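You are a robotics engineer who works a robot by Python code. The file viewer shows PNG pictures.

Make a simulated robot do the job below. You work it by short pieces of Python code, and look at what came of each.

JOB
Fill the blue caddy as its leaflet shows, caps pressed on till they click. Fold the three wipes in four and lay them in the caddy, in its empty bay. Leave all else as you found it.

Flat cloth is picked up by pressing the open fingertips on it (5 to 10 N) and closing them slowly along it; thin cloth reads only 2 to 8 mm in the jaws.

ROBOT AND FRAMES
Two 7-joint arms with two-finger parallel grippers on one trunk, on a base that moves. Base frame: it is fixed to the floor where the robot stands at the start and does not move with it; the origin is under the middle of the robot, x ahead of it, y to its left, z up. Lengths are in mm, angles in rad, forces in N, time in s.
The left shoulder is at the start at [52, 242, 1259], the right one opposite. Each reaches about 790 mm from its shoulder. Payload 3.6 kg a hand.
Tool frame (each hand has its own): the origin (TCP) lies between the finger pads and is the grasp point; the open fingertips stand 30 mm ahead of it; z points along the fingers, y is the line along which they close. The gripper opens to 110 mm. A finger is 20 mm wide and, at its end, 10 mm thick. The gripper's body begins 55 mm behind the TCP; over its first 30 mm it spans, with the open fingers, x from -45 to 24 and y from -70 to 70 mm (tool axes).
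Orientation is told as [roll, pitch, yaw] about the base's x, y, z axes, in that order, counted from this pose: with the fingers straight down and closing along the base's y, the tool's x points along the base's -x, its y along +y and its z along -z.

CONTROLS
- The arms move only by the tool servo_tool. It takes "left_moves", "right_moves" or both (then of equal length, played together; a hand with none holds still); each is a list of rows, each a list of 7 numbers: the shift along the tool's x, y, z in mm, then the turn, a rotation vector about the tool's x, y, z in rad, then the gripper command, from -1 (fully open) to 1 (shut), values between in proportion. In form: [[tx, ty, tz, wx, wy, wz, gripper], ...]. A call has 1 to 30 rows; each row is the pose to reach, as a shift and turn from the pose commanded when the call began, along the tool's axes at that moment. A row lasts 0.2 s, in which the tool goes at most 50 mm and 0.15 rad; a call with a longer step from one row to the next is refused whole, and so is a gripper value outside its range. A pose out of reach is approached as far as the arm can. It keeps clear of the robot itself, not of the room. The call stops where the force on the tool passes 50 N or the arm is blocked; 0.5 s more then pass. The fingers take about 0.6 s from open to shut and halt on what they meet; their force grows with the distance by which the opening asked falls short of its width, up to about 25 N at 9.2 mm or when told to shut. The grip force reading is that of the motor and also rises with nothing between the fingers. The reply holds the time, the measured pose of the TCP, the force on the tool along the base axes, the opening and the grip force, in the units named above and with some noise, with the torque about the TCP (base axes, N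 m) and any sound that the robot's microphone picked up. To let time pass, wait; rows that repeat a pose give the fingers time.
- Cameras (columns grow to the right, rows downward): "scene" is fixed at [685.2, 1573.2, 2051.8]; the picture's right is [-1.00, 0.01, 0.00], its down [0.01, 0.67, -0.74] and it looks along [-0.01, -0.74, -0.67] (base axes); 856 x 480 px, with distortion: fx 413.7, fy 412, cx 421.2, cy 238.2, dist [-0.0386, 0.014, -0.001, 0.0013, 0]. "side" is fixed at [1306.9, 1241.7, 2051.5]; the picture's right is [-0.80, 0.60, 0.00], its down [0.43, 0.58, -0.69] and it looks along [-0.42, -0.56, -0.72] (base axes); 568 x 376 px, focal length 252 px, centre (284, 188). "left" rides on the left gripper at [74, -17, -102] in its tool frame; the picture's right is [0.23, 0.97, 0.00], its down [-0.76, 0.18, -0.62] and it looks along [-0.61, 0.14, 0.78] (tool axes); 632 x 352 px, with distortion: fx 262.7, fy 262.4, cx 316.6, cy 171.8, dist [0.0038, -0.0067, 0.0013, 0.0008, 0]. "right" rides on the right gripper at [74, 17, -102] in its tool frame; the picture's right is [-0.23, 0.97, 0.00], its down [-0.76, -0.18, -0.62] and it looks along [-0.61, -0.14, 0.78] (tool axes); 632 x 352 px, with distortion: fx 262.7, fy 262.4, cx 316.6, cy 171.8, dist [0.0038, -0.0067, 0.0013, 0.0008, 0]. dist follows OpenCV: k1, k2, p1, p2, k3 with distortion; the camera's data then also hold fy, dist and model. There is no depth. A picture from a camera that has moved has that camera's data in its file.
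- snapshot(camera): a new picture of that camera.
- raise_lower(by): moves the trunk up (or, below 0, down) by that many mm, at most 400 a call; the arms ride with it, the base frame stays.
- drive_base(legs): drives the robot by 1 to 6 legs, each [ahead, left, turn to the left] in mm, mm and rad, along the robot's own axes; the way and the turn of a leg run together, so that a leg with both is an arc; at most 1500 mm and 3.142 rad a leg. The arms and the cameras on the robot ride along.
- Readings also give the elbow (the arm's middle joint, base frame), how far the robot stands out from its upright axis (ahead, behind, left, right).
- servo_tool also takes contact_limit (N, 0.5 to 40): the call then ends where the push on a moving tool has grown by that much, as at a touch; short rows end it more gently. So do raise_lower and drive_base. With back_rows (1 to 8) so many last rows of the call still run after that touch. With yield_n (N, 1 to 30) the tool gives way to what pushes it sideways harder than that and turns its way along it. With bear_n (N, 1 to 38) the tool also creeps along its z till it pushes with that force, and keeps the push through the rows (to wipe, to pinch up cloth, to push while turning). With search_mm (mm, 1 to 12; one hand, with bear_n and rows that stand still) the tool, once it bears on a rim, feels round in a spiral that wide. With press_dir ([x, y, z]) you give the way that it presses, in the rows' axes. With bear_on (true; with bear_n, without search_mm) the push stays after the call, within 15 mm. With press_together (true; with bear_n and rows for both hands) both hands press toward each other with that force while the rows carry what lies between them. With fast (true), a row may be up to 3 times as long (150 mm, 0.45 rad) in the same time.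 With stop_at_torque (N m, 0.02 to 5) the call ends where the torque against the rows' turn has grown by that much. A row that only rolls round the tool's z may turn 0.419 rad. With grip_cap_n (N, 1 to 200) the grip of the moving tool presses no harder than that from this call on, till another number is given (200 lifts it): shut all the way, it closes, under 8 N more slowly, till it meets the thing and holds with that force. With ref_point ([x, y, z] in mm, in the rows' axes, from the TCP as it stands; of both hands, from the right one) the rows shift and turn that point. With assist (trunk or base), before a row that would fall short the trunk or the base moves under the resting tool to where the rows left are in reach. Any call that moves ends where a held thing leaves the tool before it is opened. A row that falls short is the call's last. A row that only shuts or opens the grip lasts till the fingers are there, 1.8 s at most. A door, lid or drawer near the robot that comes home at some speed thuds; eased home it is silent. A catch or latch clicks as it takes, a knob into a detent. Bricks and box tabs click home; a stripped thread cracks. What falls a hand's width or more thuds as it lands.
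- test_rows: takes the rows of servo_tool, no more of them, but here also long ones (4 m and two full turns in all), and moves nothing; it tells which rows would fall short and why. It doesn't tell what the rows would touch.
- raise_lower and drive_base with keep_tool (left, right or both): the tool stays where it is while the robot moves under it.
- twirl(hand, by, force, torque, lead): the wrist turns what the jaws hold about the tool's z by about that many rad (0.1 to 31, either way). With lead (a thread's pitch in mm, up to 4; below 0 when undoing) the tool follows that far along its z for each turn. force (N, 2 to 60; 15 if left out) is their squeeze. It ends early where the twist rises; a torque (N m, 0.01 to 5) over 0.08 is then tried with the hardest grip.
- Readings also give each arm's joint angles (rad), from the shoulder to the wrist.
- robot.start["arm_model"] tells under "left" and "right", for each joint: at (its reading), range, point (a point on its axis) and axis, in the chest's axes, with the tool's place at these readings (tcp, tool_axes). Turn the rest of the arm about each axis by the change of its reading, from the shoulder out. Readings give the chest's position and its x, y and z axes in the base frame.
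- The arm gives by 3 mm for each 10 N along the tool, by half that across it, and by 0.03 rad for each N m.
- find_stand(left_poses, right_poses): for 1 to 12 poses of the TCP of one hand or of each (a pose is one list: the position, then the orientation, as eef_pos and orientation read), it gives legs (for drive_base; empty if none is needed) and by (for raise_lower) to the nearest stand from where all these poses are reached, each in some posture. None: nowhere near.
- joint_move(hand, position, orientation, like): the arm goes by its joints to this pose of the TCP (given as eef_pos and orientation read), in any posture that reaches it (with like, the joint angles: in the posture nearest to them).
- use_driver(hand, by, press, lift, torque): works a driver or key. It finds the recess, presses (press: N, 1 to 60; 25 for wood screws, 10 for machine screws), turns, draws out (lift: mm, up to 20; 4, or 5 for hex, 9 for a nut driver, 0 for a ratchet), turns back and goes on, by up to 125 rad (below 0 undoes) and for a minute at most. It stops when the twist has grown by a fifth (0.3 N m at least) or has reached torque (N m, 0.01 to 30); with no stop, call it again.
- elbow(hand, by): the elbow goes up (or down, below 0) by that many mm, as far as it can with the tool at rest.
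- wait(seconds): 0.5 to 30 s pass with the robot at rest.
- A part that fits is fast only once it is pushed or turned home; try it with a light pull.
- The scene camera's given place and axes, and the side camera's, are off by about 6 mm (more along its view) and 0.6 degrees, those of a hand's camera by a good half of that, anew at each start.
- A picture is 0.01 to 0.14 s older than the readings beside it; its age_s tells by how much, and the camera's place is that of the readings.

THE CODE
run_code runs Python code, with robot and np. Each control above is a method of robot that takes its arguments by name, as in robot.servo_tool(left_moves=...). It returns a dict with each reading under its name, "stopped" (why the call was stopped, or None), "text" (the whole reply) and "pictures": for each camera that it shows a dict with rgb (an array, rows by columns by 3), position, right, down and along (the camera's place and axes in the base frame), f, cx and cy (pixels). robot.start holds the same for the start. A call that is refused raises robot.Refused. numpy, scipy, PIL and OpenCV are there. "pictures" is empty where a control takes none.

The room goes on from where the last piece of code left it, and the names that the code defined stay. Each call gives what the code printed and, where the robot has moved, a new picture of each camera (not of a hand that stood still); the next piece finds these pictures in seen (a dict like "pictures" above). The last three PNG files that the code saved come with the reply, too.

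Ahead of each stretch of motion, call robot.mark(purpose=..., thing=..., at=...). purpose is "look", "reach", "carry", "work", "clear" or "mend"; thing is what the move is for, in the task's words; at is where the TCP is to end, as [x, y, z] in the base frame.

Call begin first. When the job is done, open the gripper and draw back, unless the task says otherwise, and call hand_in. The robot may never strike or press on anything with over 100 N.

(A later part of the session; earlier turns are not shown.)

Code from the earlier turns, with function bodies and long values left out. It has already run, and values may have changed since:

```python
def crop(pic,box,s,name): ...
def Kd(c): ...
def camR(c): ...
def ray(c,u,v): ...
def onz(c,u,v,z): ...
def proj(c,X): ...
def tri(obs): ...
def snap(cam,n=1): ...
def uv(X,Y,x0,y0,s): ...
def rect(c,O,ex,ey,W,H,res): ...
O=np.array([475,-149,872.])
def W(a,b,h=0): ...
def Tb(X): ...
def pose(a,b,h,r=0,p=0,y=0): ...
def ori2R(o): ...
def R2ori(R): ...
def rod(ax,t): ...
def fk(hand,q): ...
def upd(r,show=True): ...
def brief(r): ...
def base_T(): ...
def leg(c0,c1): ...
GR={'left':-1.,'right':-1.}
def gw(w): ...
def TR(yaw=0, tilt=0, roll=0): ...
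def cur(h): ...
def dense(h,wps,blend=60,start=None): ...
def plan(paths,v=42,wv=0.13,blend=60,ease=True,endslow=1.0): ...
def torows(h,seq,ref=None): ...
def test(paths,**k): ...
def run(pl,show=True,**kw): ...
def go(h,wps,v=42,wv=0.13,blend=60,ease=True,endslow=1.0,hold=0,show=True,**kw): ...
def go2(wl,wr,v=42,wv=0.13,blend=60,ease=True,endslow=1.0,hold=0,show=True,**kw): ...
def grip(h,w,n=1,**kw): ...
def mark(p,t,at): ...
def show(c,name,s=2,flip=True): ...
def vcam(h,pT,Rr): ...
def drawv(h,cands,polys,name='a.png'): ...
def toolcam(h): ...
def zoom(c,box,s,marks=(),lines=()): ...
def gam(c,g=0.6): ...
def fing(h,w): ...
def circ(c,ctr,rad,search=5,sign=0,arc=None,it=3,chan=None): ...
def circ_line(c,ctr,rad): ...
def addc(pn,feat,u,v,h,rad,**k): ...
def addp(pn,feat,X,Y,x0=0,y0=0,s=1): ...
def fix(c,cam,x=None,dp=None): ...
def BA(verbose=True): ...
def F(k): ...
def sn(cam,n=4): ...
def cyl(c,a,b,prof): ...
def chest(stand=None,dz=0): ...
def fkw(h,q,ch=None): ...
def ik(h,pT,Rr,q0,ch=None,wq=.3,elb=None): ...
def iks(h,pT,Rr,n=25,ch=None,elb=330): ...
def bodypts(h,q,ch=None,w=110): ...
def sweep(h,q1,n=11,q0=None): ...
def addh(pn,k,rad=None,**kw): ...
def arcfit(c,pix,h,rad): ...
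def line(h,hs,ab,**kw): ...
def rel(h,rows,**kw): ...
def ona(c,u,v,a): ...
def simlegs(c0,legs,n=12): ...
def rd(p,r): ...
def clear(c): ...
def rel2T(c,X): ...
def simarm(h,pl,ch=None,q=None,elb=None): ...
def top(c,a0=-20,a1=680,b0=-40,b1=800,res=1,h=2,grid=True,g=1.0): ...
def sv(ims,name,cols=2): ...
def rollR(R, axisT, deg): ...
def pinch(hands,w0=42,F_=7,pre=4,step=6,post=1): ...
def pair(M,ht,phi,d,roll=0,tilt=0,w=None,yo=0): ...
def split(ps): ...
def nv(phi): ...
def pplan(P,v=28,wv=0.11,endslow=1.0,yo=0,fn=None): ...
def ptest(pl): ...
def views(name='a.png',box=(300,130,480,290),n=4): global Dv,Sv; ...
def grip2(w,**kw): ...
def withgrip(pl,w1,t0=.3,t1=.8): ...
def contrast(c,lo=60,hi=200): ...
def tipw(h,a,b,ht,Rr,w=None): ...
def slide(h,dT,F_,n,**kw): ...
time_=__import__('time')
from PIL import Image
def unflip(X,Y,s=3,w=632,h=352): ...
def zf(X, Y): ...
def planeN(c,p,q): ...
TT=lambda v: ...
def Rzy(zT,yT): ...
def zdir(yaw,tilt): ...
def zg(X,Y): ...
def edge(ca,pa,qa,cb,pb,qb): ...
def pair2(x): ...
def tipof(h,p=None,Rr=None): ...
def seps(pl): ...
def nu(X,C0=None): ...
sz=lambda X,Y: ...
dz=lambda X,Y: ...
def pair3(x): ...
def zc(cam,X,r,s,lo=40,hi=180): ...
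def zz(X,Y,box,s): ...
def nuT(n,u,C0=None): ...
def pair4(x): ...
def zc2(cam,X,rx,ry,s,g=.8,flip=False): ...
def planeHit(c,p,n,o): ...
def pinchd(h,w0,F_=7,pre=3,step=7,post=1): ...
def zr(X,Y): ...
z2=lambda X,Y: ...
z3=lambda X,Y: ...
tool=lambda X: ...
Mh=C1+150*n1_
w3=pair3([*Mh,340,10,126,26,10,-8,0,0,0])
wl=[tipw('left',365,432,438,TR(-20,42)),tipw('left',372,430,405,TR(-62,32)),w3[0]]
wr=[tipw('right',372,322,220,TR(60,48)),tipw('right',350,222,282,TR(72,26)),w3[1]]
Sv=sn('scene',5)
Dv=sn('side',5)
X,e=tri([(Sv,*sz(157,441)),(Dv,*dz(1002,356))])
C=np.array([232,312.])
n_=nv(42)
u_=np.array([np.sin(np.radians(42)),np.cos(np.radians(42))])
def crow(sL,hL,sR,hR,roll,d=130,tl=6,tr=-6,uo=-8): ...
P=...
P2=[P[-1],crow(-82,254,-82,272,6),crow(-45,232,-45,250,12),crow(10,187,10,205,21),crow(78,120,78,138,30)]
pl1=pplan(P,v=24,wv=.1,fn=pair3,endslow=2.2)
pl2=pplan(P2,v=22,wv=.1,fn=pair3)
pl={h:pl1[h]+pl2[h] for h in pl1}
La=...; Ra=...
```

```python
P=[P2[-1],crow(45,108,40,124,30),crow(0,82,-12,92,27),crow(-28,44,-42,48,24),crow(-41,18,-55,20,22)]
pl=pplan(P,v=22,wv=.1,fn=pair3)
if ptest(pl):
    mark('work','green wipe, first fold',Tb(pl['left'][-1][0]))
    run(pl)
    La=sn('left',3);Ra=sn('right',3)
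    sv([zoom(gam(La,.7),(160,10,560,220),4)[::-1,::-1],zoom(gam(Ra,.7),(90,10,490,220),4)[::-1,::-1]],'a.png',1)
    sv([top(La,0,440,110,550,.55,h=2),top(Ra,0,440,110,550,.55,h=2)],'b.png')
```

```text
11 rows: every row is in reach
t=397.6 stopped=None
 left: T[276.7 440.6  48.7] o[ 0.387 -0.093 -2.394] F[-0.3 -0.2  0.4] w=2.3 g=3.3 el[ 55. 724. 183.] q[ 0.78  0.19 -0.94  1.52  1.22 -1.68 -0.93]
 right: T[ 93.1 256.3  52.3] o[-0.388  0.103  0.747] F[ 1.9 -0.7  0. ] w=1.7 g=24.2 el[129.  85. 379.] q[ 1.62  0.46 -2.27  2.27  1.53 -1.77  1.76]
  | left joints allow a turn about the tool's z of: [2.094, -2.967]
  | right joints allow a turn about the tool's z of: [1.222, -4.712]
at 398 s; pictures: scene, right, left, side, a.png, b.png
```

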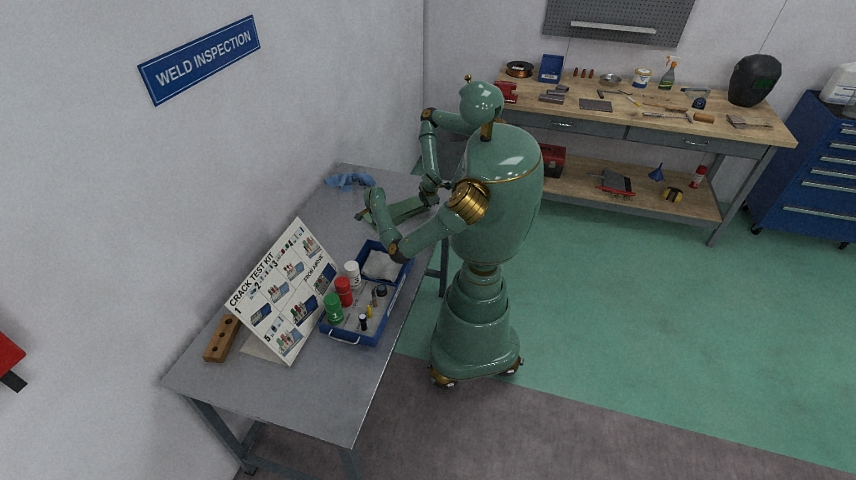

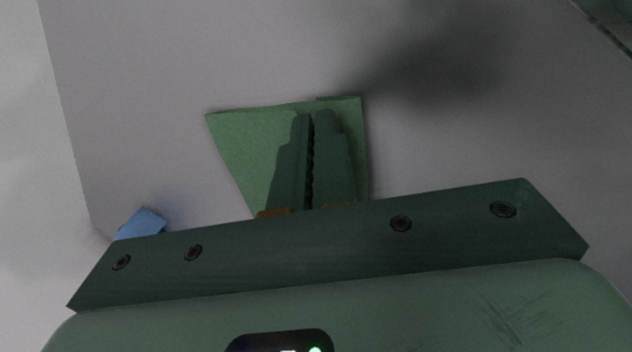

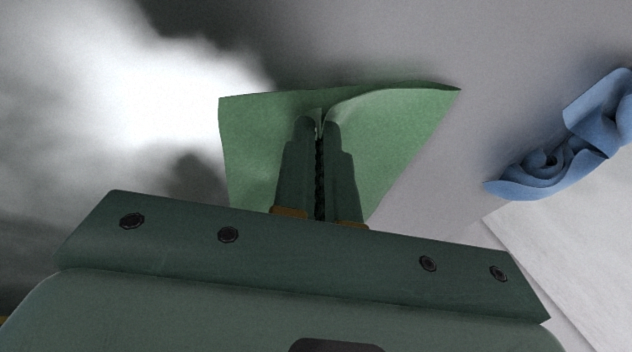

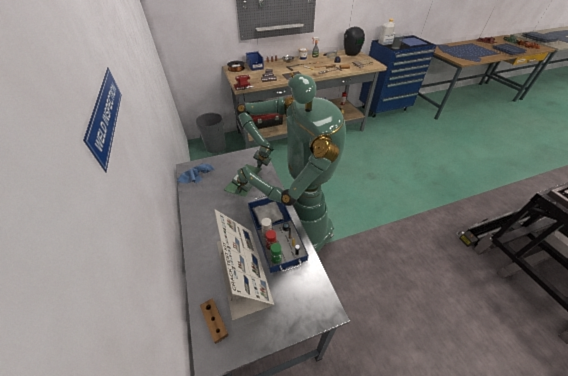

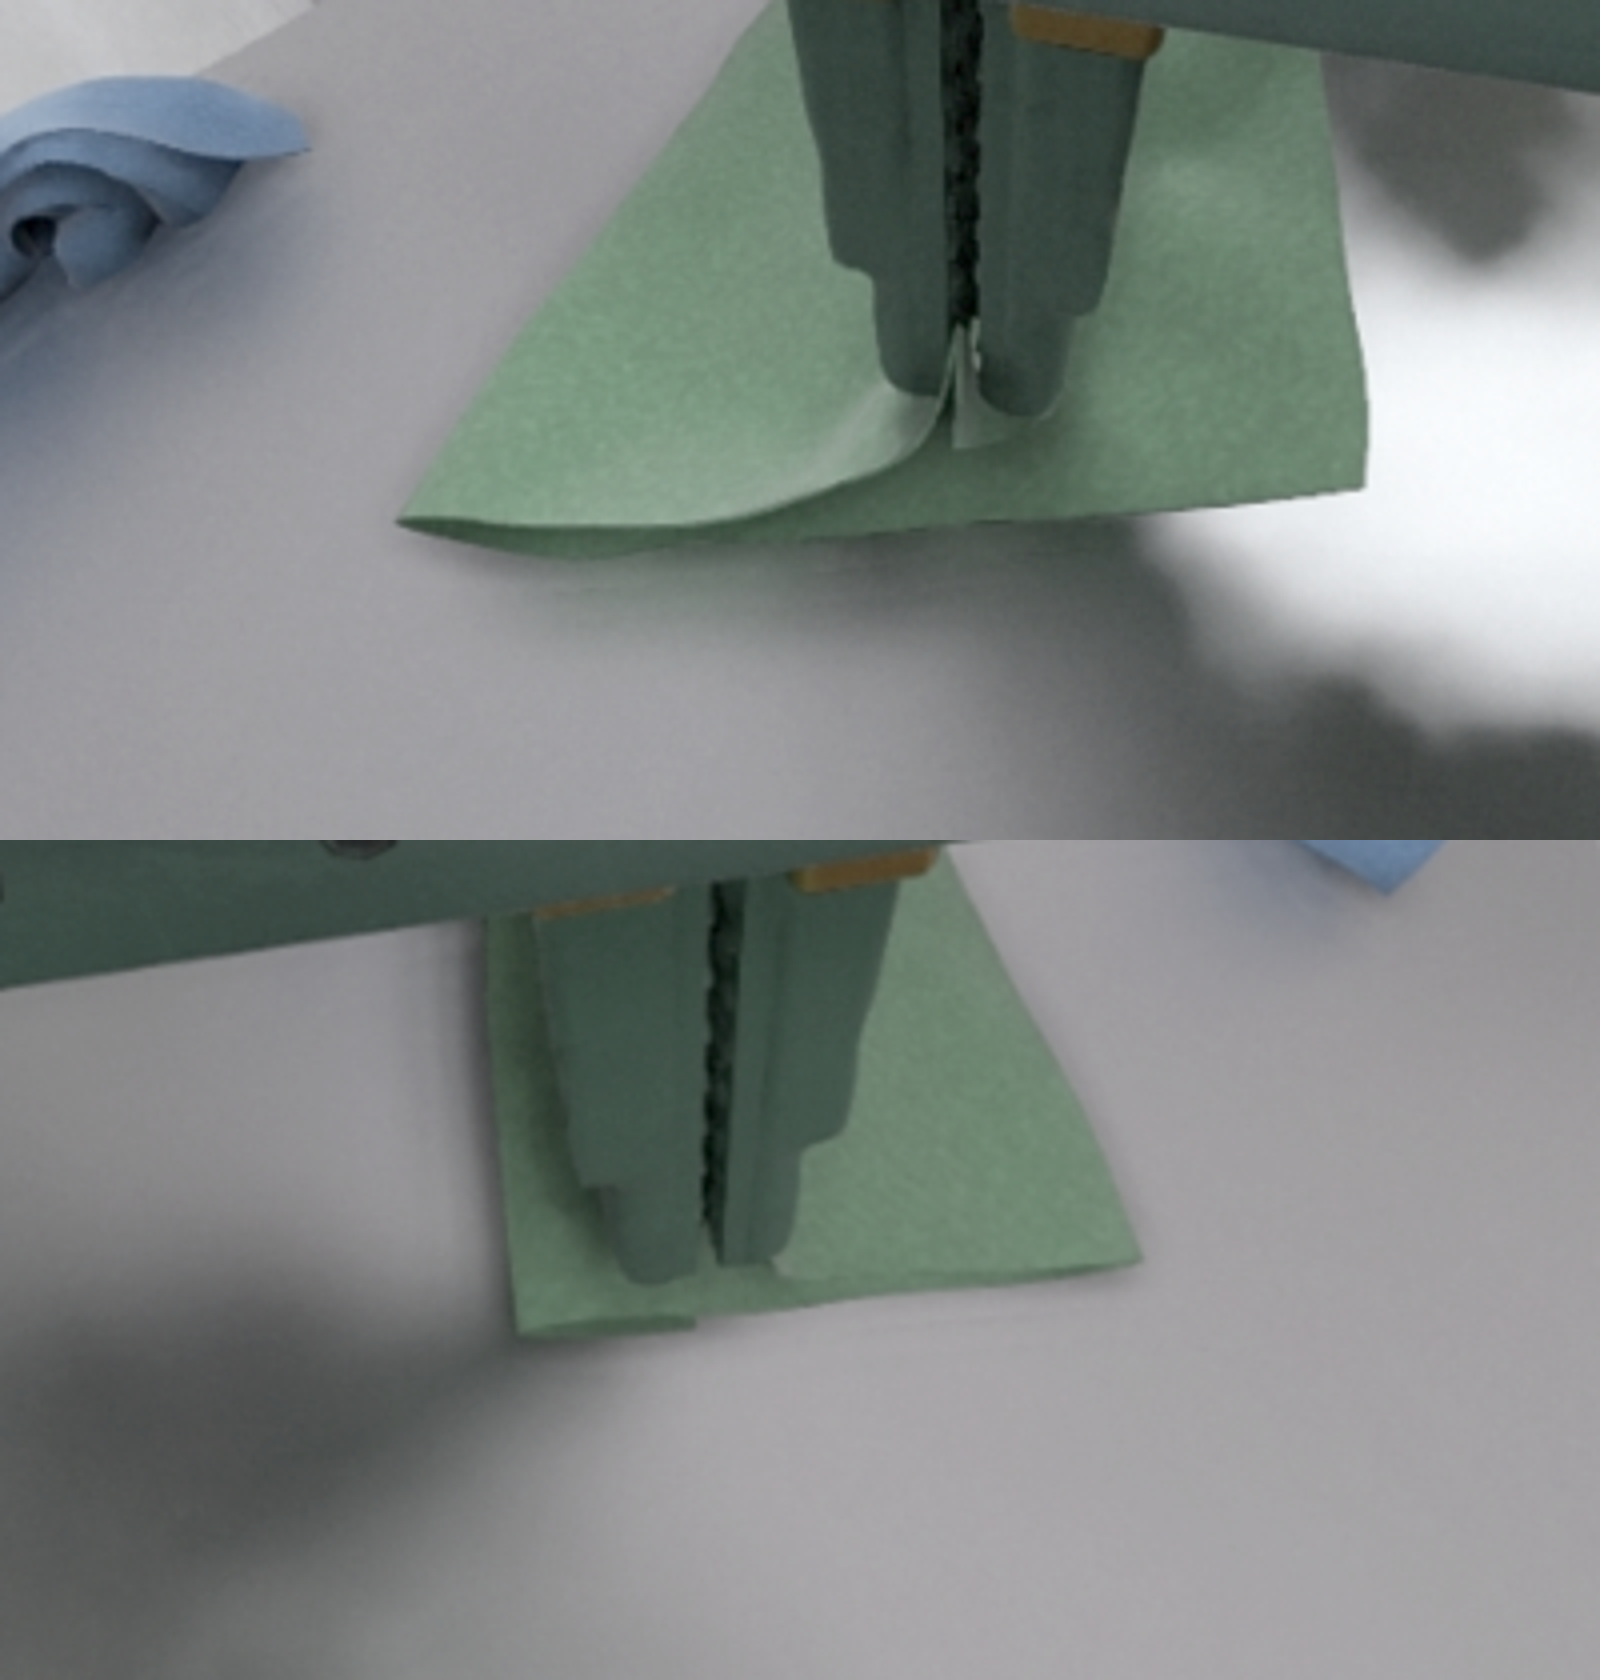

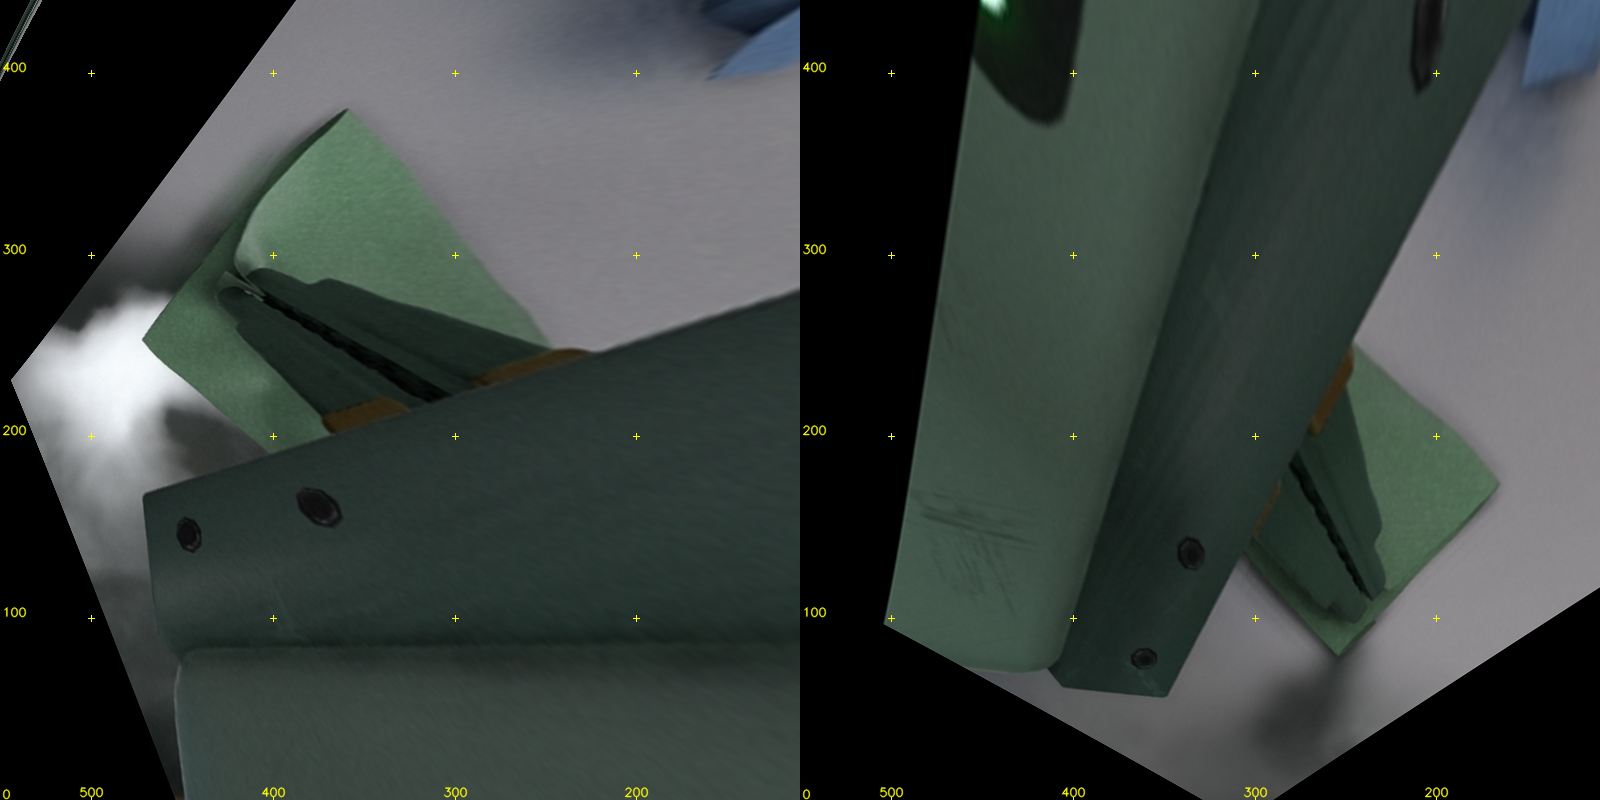

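```python
Pc=P[-1]
P=[Pc,crow(-38,70,-48,78,20),crow(-50,150,-55,165,14),crow(-85,228,-85,248,8),crow(-122,262,-122,284,4)]
pl=pplan(P,v=28,wv=.1,fn=pair3,endslow=1.8)
if ptest(pl):
    mark('mend','green wipe, tucked corner',Tb(pl['left'][-1][0]))
    run(pl);time_.sleep(1.2)
    La=sn('left',3);Ra=sn('right',3);views('a.png',(330,130,490,270))
    sv([zoom(gam(La,.7),(200,0,440,150),6)[::-1,::-1],zoom(gam(Ra,.7),(200,0,440,150),6)[::-1,::-1]],'b.png',1)
```

```text
13 rows: every row is in reach
t=400.7 stopped=None
 left: T[223.6 487.9 296.3] o[ 0.073 -0.101 -2.314] F[-1.5 -1.7  0.2] w=2.3 g=3.5 el[144. 767. 377.] q[ 1.51  0.35 -1.14  1.76  2.4  -2.34 -0.06]
 right: T[ 48.6 294.3 318.6] o[-0.07   0.098  0.833] F[ 2.2  1.3 -0.6] w=1.7 g=24.7 el[ 51.  34. 568.] q[ 2.32  0.66 -1.8   2.46  2.61 -1.72  1.35]
  | left joints allow a turn about the tool's z of: [3.316, -4.014]
  | right joints allow a turn about the tool's z of: [2.269, -4.887]
at 403 s; pictures: scene, right, left, side, a.png, b.png
```

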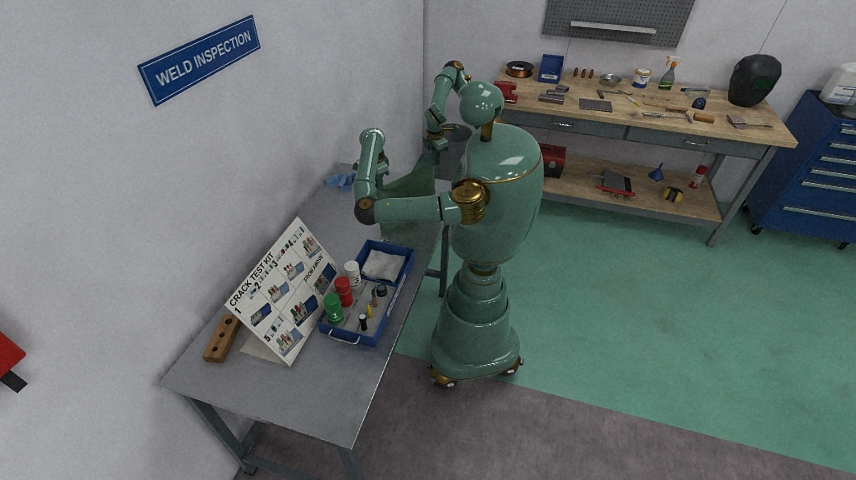

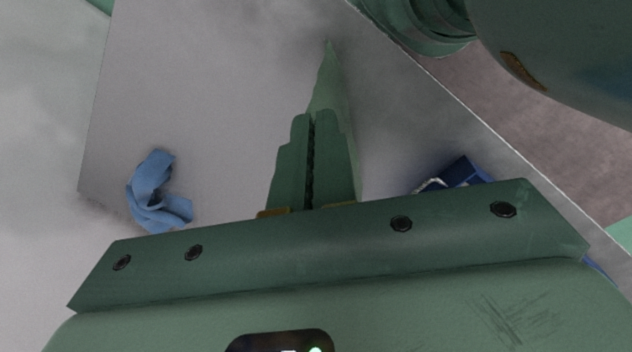

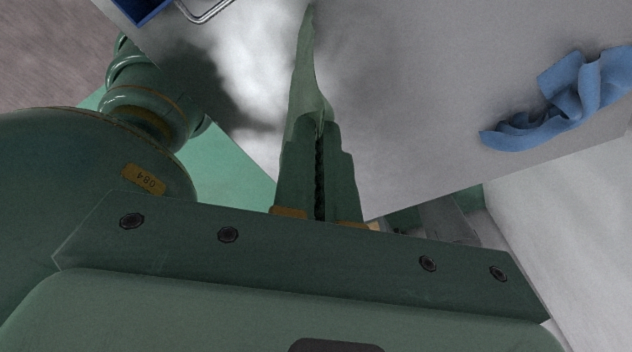

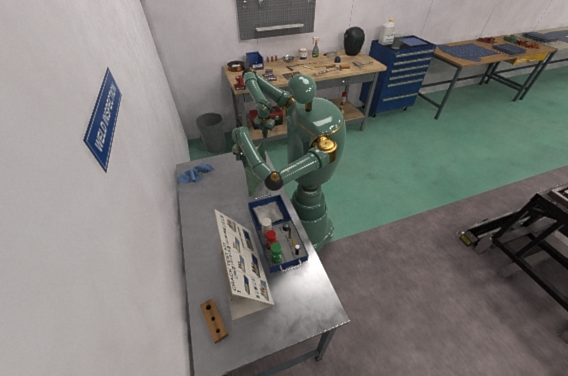

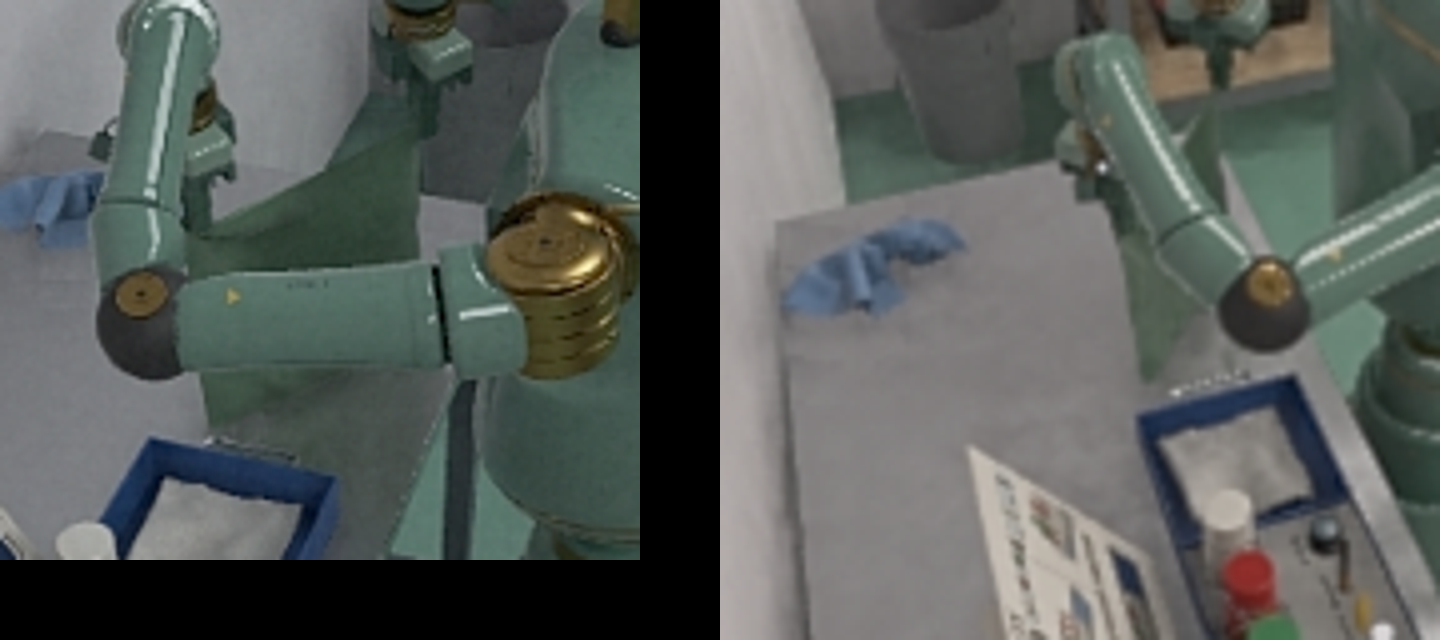

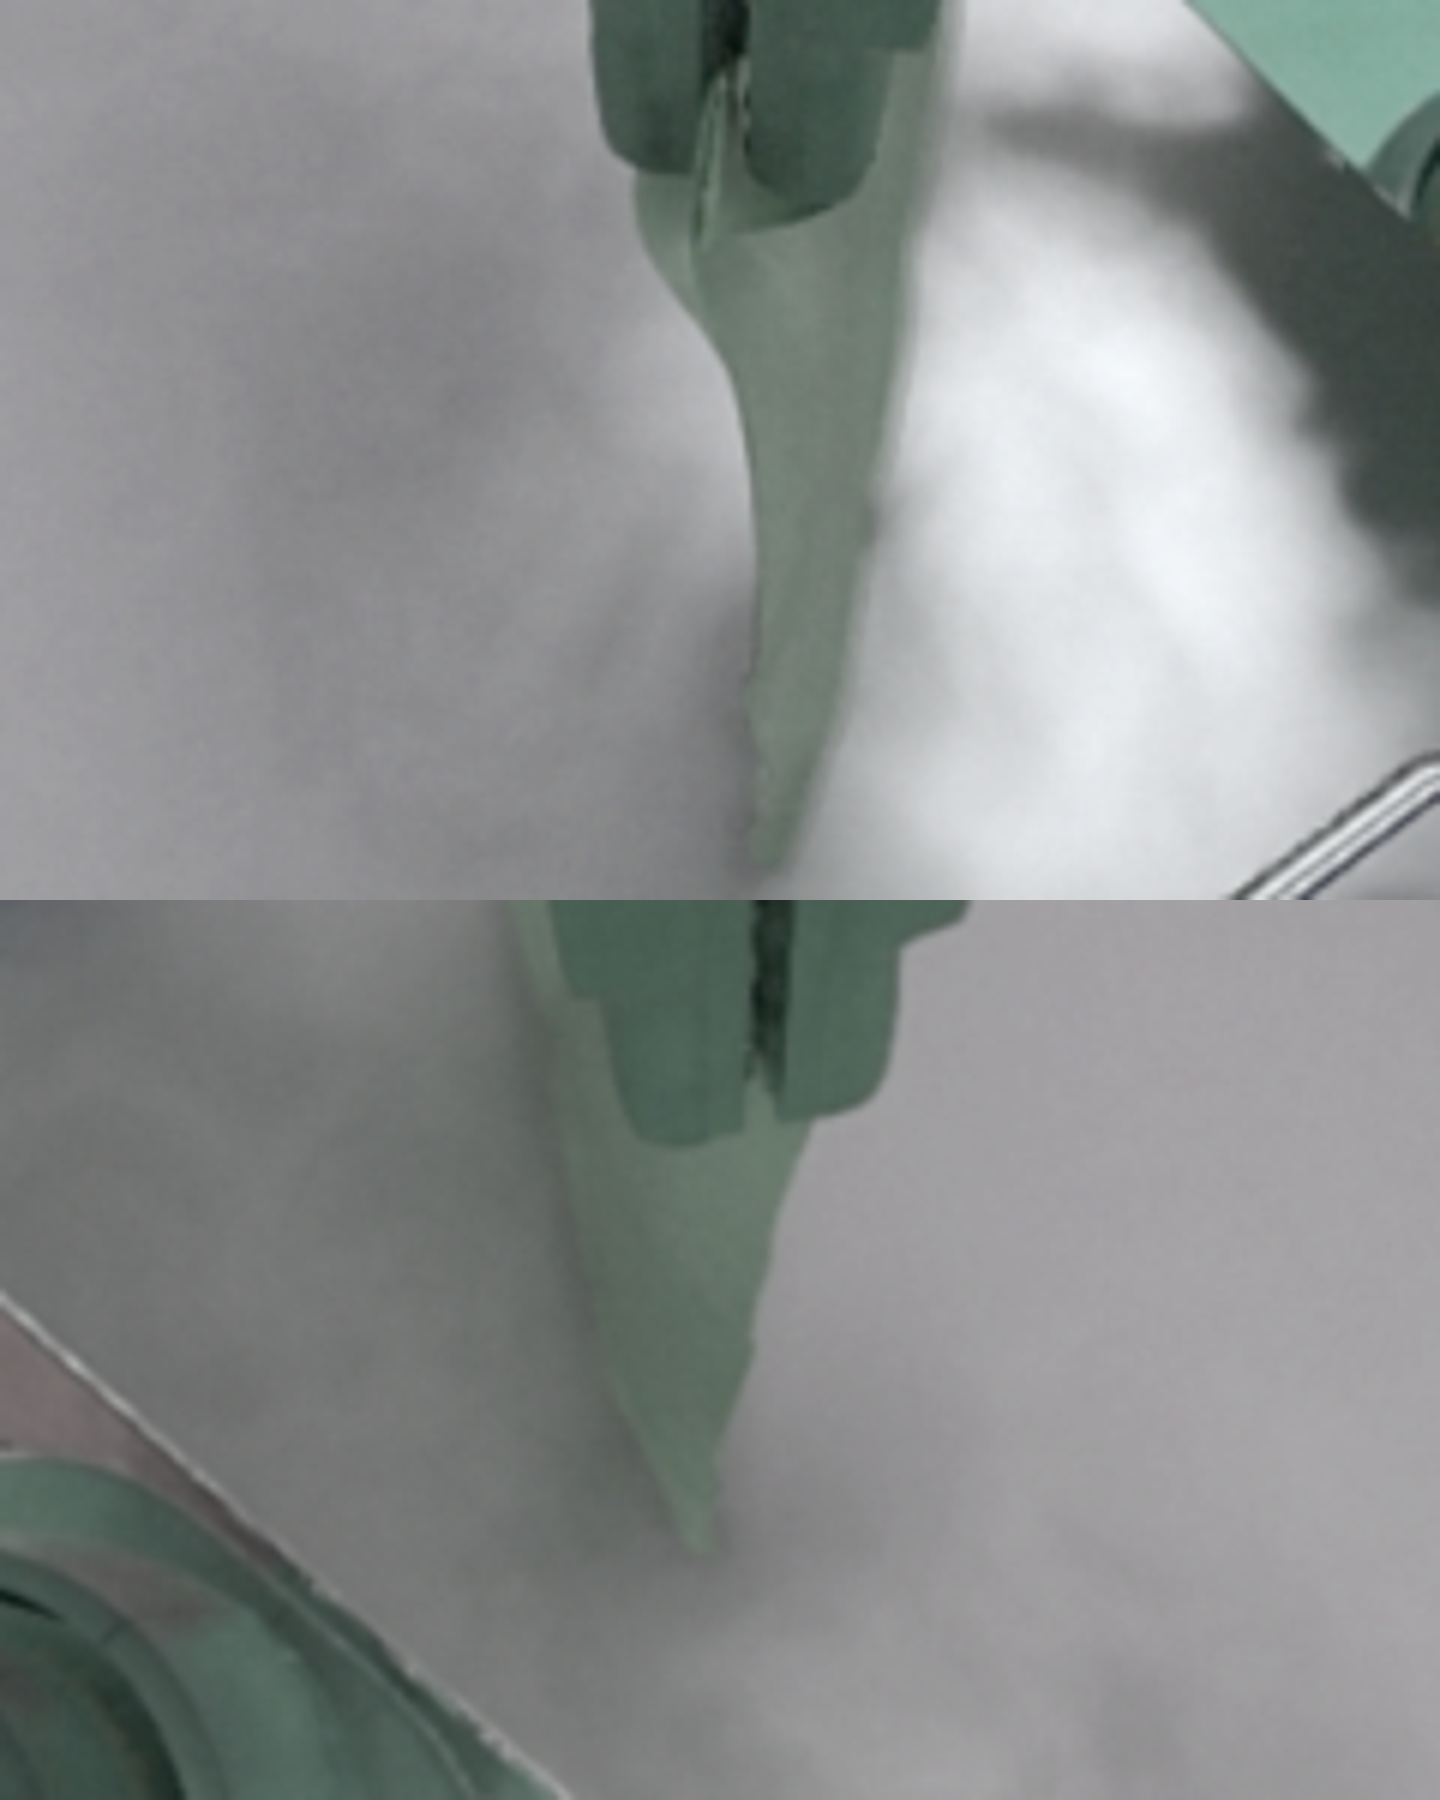

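```python
P2=[crow(-122,262,-122,284,4,129),crow(-105,254,-105,275,5,129),crow(-72,248,-72,269,8,129),crow(-38,233,-38,254,13,129),crow(10,192,10,213,21,130),crow(76,127,76,148,30,130)]
pl=pplan(P2,v=20,wv=.1,fn=pair3,endslow=.6)
P3=[P2[-1],crow(48,112,44,128,30),crow(2,84,-10,94,27),crow(-26,46,-42,50,24),crow(-39,20,-56,22,22)]
pl3=pplan(P3,v=22,wv=.1,fn=pair3)
pl={h:pl[h]+pl3[h] for h in pl}
if ptest(pl):
    mark('work','green wipe, first fold',Tb(pl['left'][-1][0]))
    run(pl)
    La=sn('left',3);Ra=sn('right',3)
    sv([zoom(gam(La,.7),(160,10,560,220),4)[::-1,::-1],zoom(gam(Ra,.7),(90,10,490,220),4)[::-1,::-1]],'a.png',1)
```

```text
25 rows: every row is in reach
t=409.1 stopped=None
 left: T[278.6 438.8  49.6] o[ 0.384 -0.101 -2.408] F[-0.1 -0.8  0.7] w=2.3 g=3.4 el[ 55. 719. 182.] q[ 0.78  0.18 -0.92  1.5   1.23 -1.69 -0.96]
 right: T[ 91.7 256.3  53.3] o[-0.391  0.099  0.734] F[ 1.8 -0.9  0. ] w=1.7 g=25.0 el[124.  78. 370.] q[ 1.58  0.48 -2.23  2.28  1.55 -1.83  1.78]
  | left joints allow a turn about the tool's z of: [2.094, -2.967]
  | right joints allow a turn about the tool's z of: [1.222, -4.712]
at 409 s; pictures: scene, right, left, side, a.png
```

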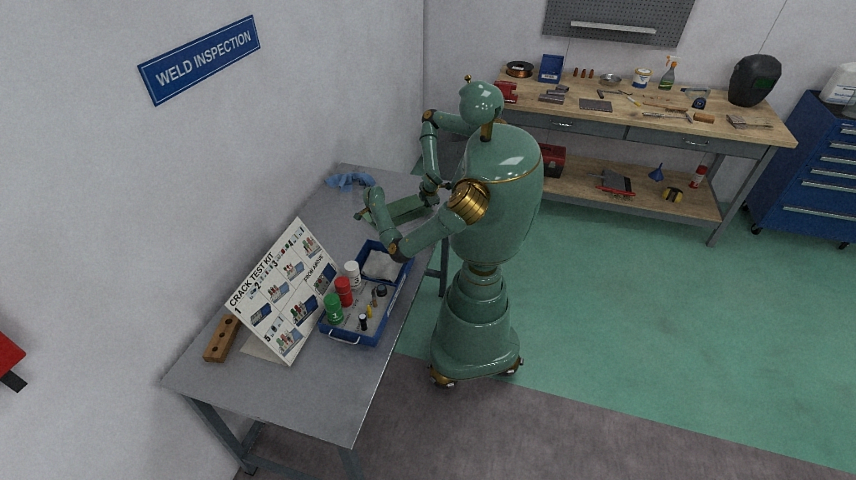

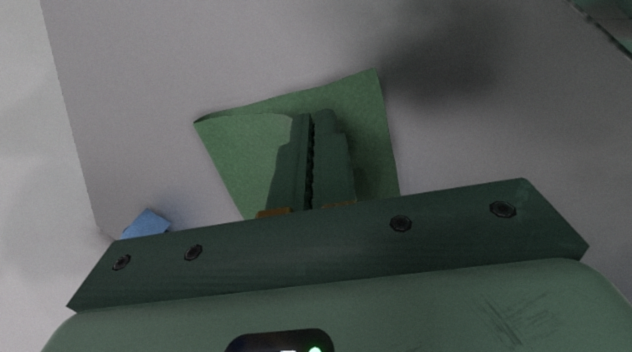

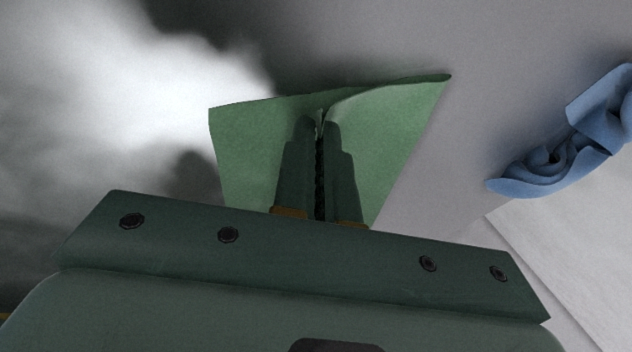

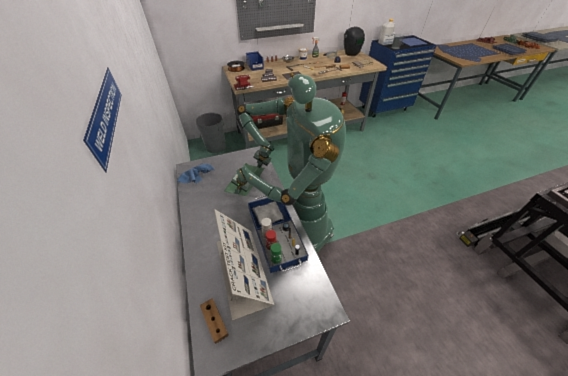

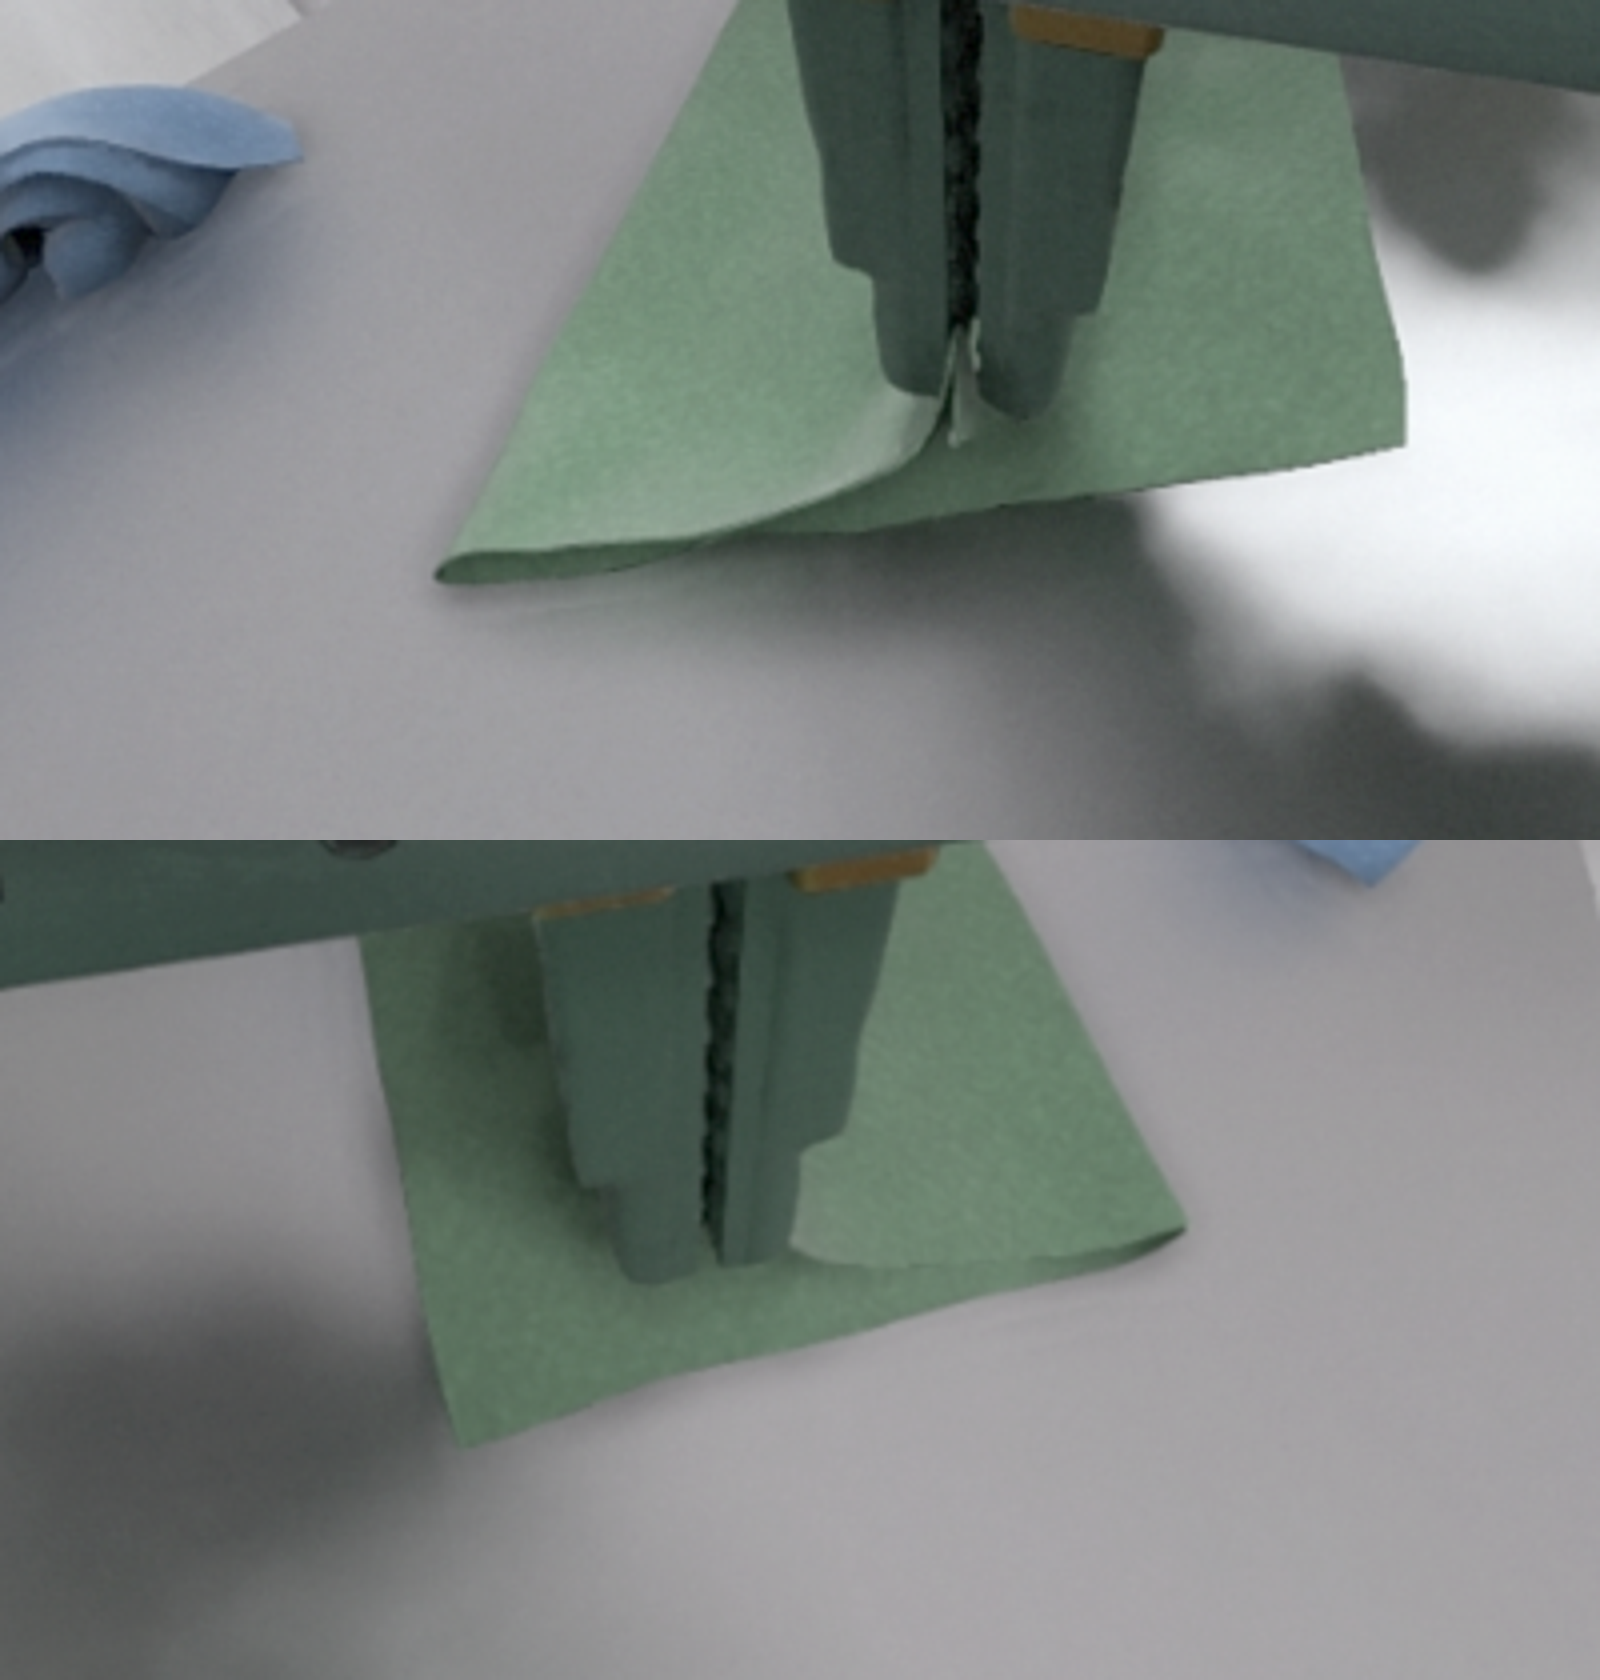

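```python
bL=(160,10,560,220);bR=(90,10,490,220)
def nL(p,h): return nu(Tb(onz(La,*zz(*p,bL,4),O[2]+h)),C)
def nR(p,h): return nu(Tb(onz(Ra,*zz(p[0],p[1]-840,bR,4),O[2]+h)),C)
print('L corner',nL((1405,445),2),'L edge',nL((1340,60),2),'L side',nL((1000,510),2),'L fold',nL((435,577),6),'top side',nL((900,465),16),nL((700,540),8),'top corner',nL((955,445),17))
print('R corner',nR((462,1447),2),'R edge',nR((360,940),2),'R side',nR((800,1350),2),'R fold',nR((1187,1225),6),'top side',nR((795,1245),18),nR((950,1265),8))
print(nu(tipof('left'),C),nu(tipof('right'),C))
```

```text
L corner [-94. 127.   2.] L edge [-93.  41.   2.] L side [-39. 134.   2.] L fold [ 59. 145.   6.] top side [-29. 135.  16.] [  6. 141.   8.] top corner [-37. 133.  17.]
R corner [ -86. -160.    2.] R edge [-89. -74.   2.] R side [ -30. -155.    2.] R fold [  68. -146.    6.] top side [ -36. -144.   18.] [   1. -147.    8.]
[-39. 121.  19.] [ -56. -139.   21.]
at 409 s; pictures: none, as the robot has not moved
```

```python
Pf=crow(-51,8,-69,7,22,130.5,uo=-17)
pl=pplan([P3[-1],Pf],v=12,fn=pair3)
mark('work','green wipe, first fold',Tb(pl['left'][-1][0]))
run(pl,show=False)
mark('clear','green wipe',Tb(pl['left'][-1][0]))
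grip2(20)
C2=C-14*n_-12*u_
Mf=np.array(Pf[:2])
P=[Pf,[*(Mf-18*n_),42,Pf[3],131,20,6,-4,0,0,0],[*(C2-22*n_),75,0,115,8,3,3,0,0,0],[*C2,60,-48,62,0,6,6,0,0,0]]
pl=withgrip(pplan(P,v=34,wv=.135,fn=pair3),42)
if ptest(pl):
    mark('reach','green wipe, cross line',Tb(pl['left'][-1][0]))
    run(pl)
    La=sn('left',3);Ra=sn('right',3)
    sv([top(La,20,440,110,530,.5,h=3,g=.7),top(Ra,20,440,110,530,.5,h=3,g=.7)],'b.png')
```

```text
t=410.8 stopped=None
 left: T[264.8 440.8  39.6] o[ 0.384 -0.101 -2.416] F[0.3 0.4 1.5] w=20.2 g=0.0 el[ 47. 726. 175.] q[ 0.75  0.2  -0.93  1.55  1.21 -1.68 -0.95]
 right: T[ 77.1 258.7  40.1] o[-0.382  0.096  0.726] F[ 1.5 -1.5  2.5] w=19.3 g=0.1 el[125.  84. 357.] q[ 1.54  0.46 -2.25  2.28  1.51 -1.83  1.83]
  | left joints allow a turn about the tool's z of: [2.094, -2.793]
  | right joints allow a turn about the tool's z of: [1.047, -4.887]
16 rows: every row is in reach
t=414.6 stopped=None
 left: T[165.3 355.2  92.4] o[ 0.002 -0.107 -0.731] F[-0.   0.7  0.4] w=42.4 g=0.1 el[ 78. 640. 210.] q[ 0.92 -0.06 -1.21  1.6   1.55 -2.28  1.47]
 right: T[262.1 268.4  93.5] o[ 2.000e-03 -1.060e-01  2.407e+00] F[ 0.3 -0.3  0.6] w=42.6 g=0.1 el[107.  43. 382.] q[ 1.58  0.62 -1.87  1.61  2.02 -1.44 -1.03]
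  | left joints allow a turn about the tool's z of: [4.363, -1.571]
  | right joints allow a turn about the tool's z of: [4.363, -2.094]
at 415 s; pictures: scene, right, left, side, b.png
```

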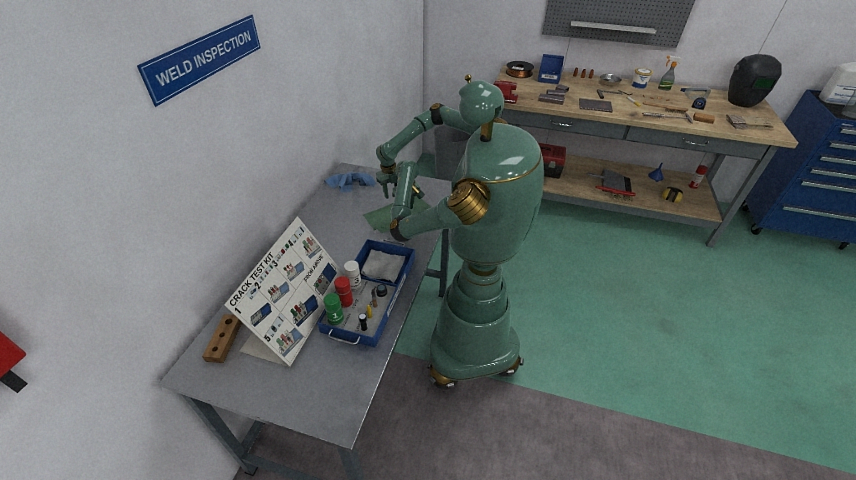

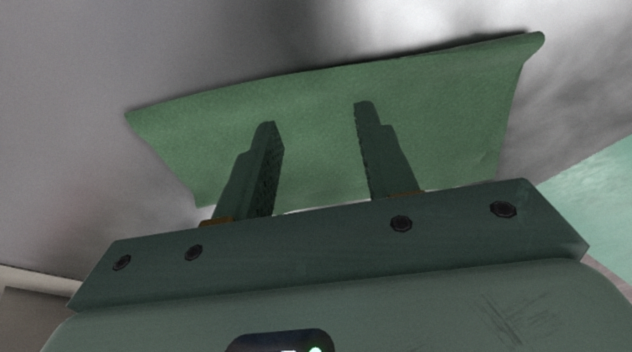

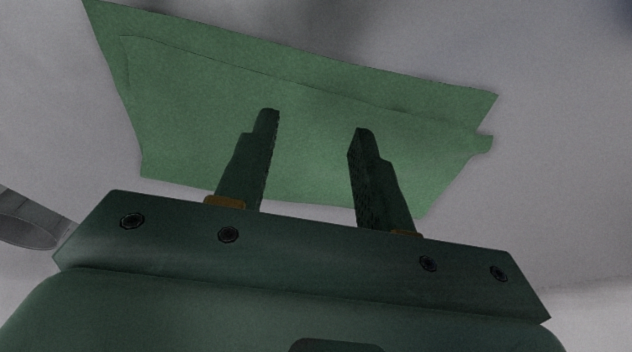

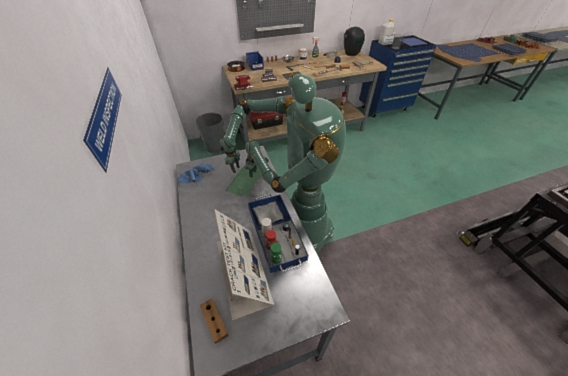

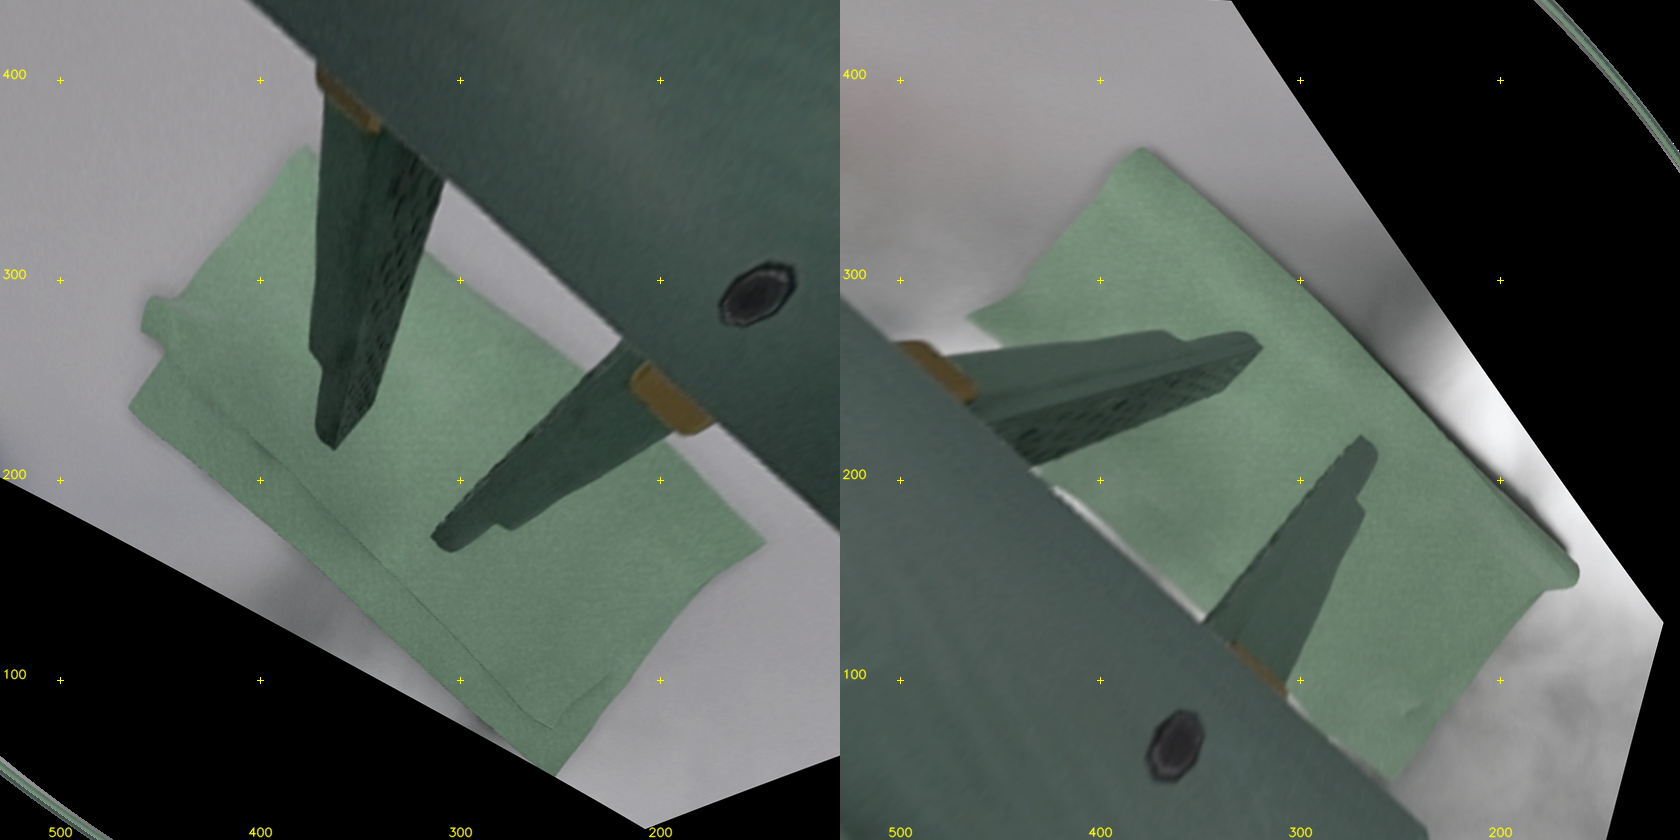

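```python
Rl=pair(C,0,-48,60,0,3)[0][1];Rr_=pair(C,0,-48,60,0,6)[1][1]
nT=lambda n,u:C+n*n_+u*u_
a0=tipw('left',*nT(-58,-6),2.5,Rl,42)
mark('work','green wipe, align the layers',a0[0])
go2([a0],[tipw('right',*nT(52,-12),50,Rr_,42)],v=24,show=False)
seq=[(W(*tipw('left',*nT(-58-17*f,-6-13*f),2.5,Rl)[0]),Rl,GR['left']) for f in (0,0,.2,.45,.7,.9,1)]
run({'left':seq},bear_n=4)
go('left',[tipw('left',*nT(-76,-19),13,Rl,42),tipw('left',*nT(-86,-15),12,Rl,42)],v=12,blend=5,show=False)
La=sn('left',3);Ra=sn('right',3)
sv([top(La,20,440,110,530,.5,h=3,g=.7),top(Ra,20,440,110,530,.5,h=3,g=.7)],'b.png')
```

```text
t=417.8 stopped=None
 left: T[163.4 349.1  33.6] o[ 0.    -0.051 -0.736] F[1.1 0.  3.8] w=42.4 g=0.0 el[ 60. 627. 194.] q[ 0.84 -0.1  -1.24  1.42  1.38 -2.12  1.28]
 right: T[265.  266.7  84. ] o[ 2.000e-03 -1.070e-01  2.406e+00] F[ 0.3 -0.2  0.6] w=42.6 g=0.0 el[108.  45. 379.] q[ 1.58  0.61 -1.89  1.58  2.01 -1.41 -1.06]
  | left joints allow a turn about the tool's z of: [4.189, -1.745]
at 419 s; pictures: scene, right, left, side, b.png
```

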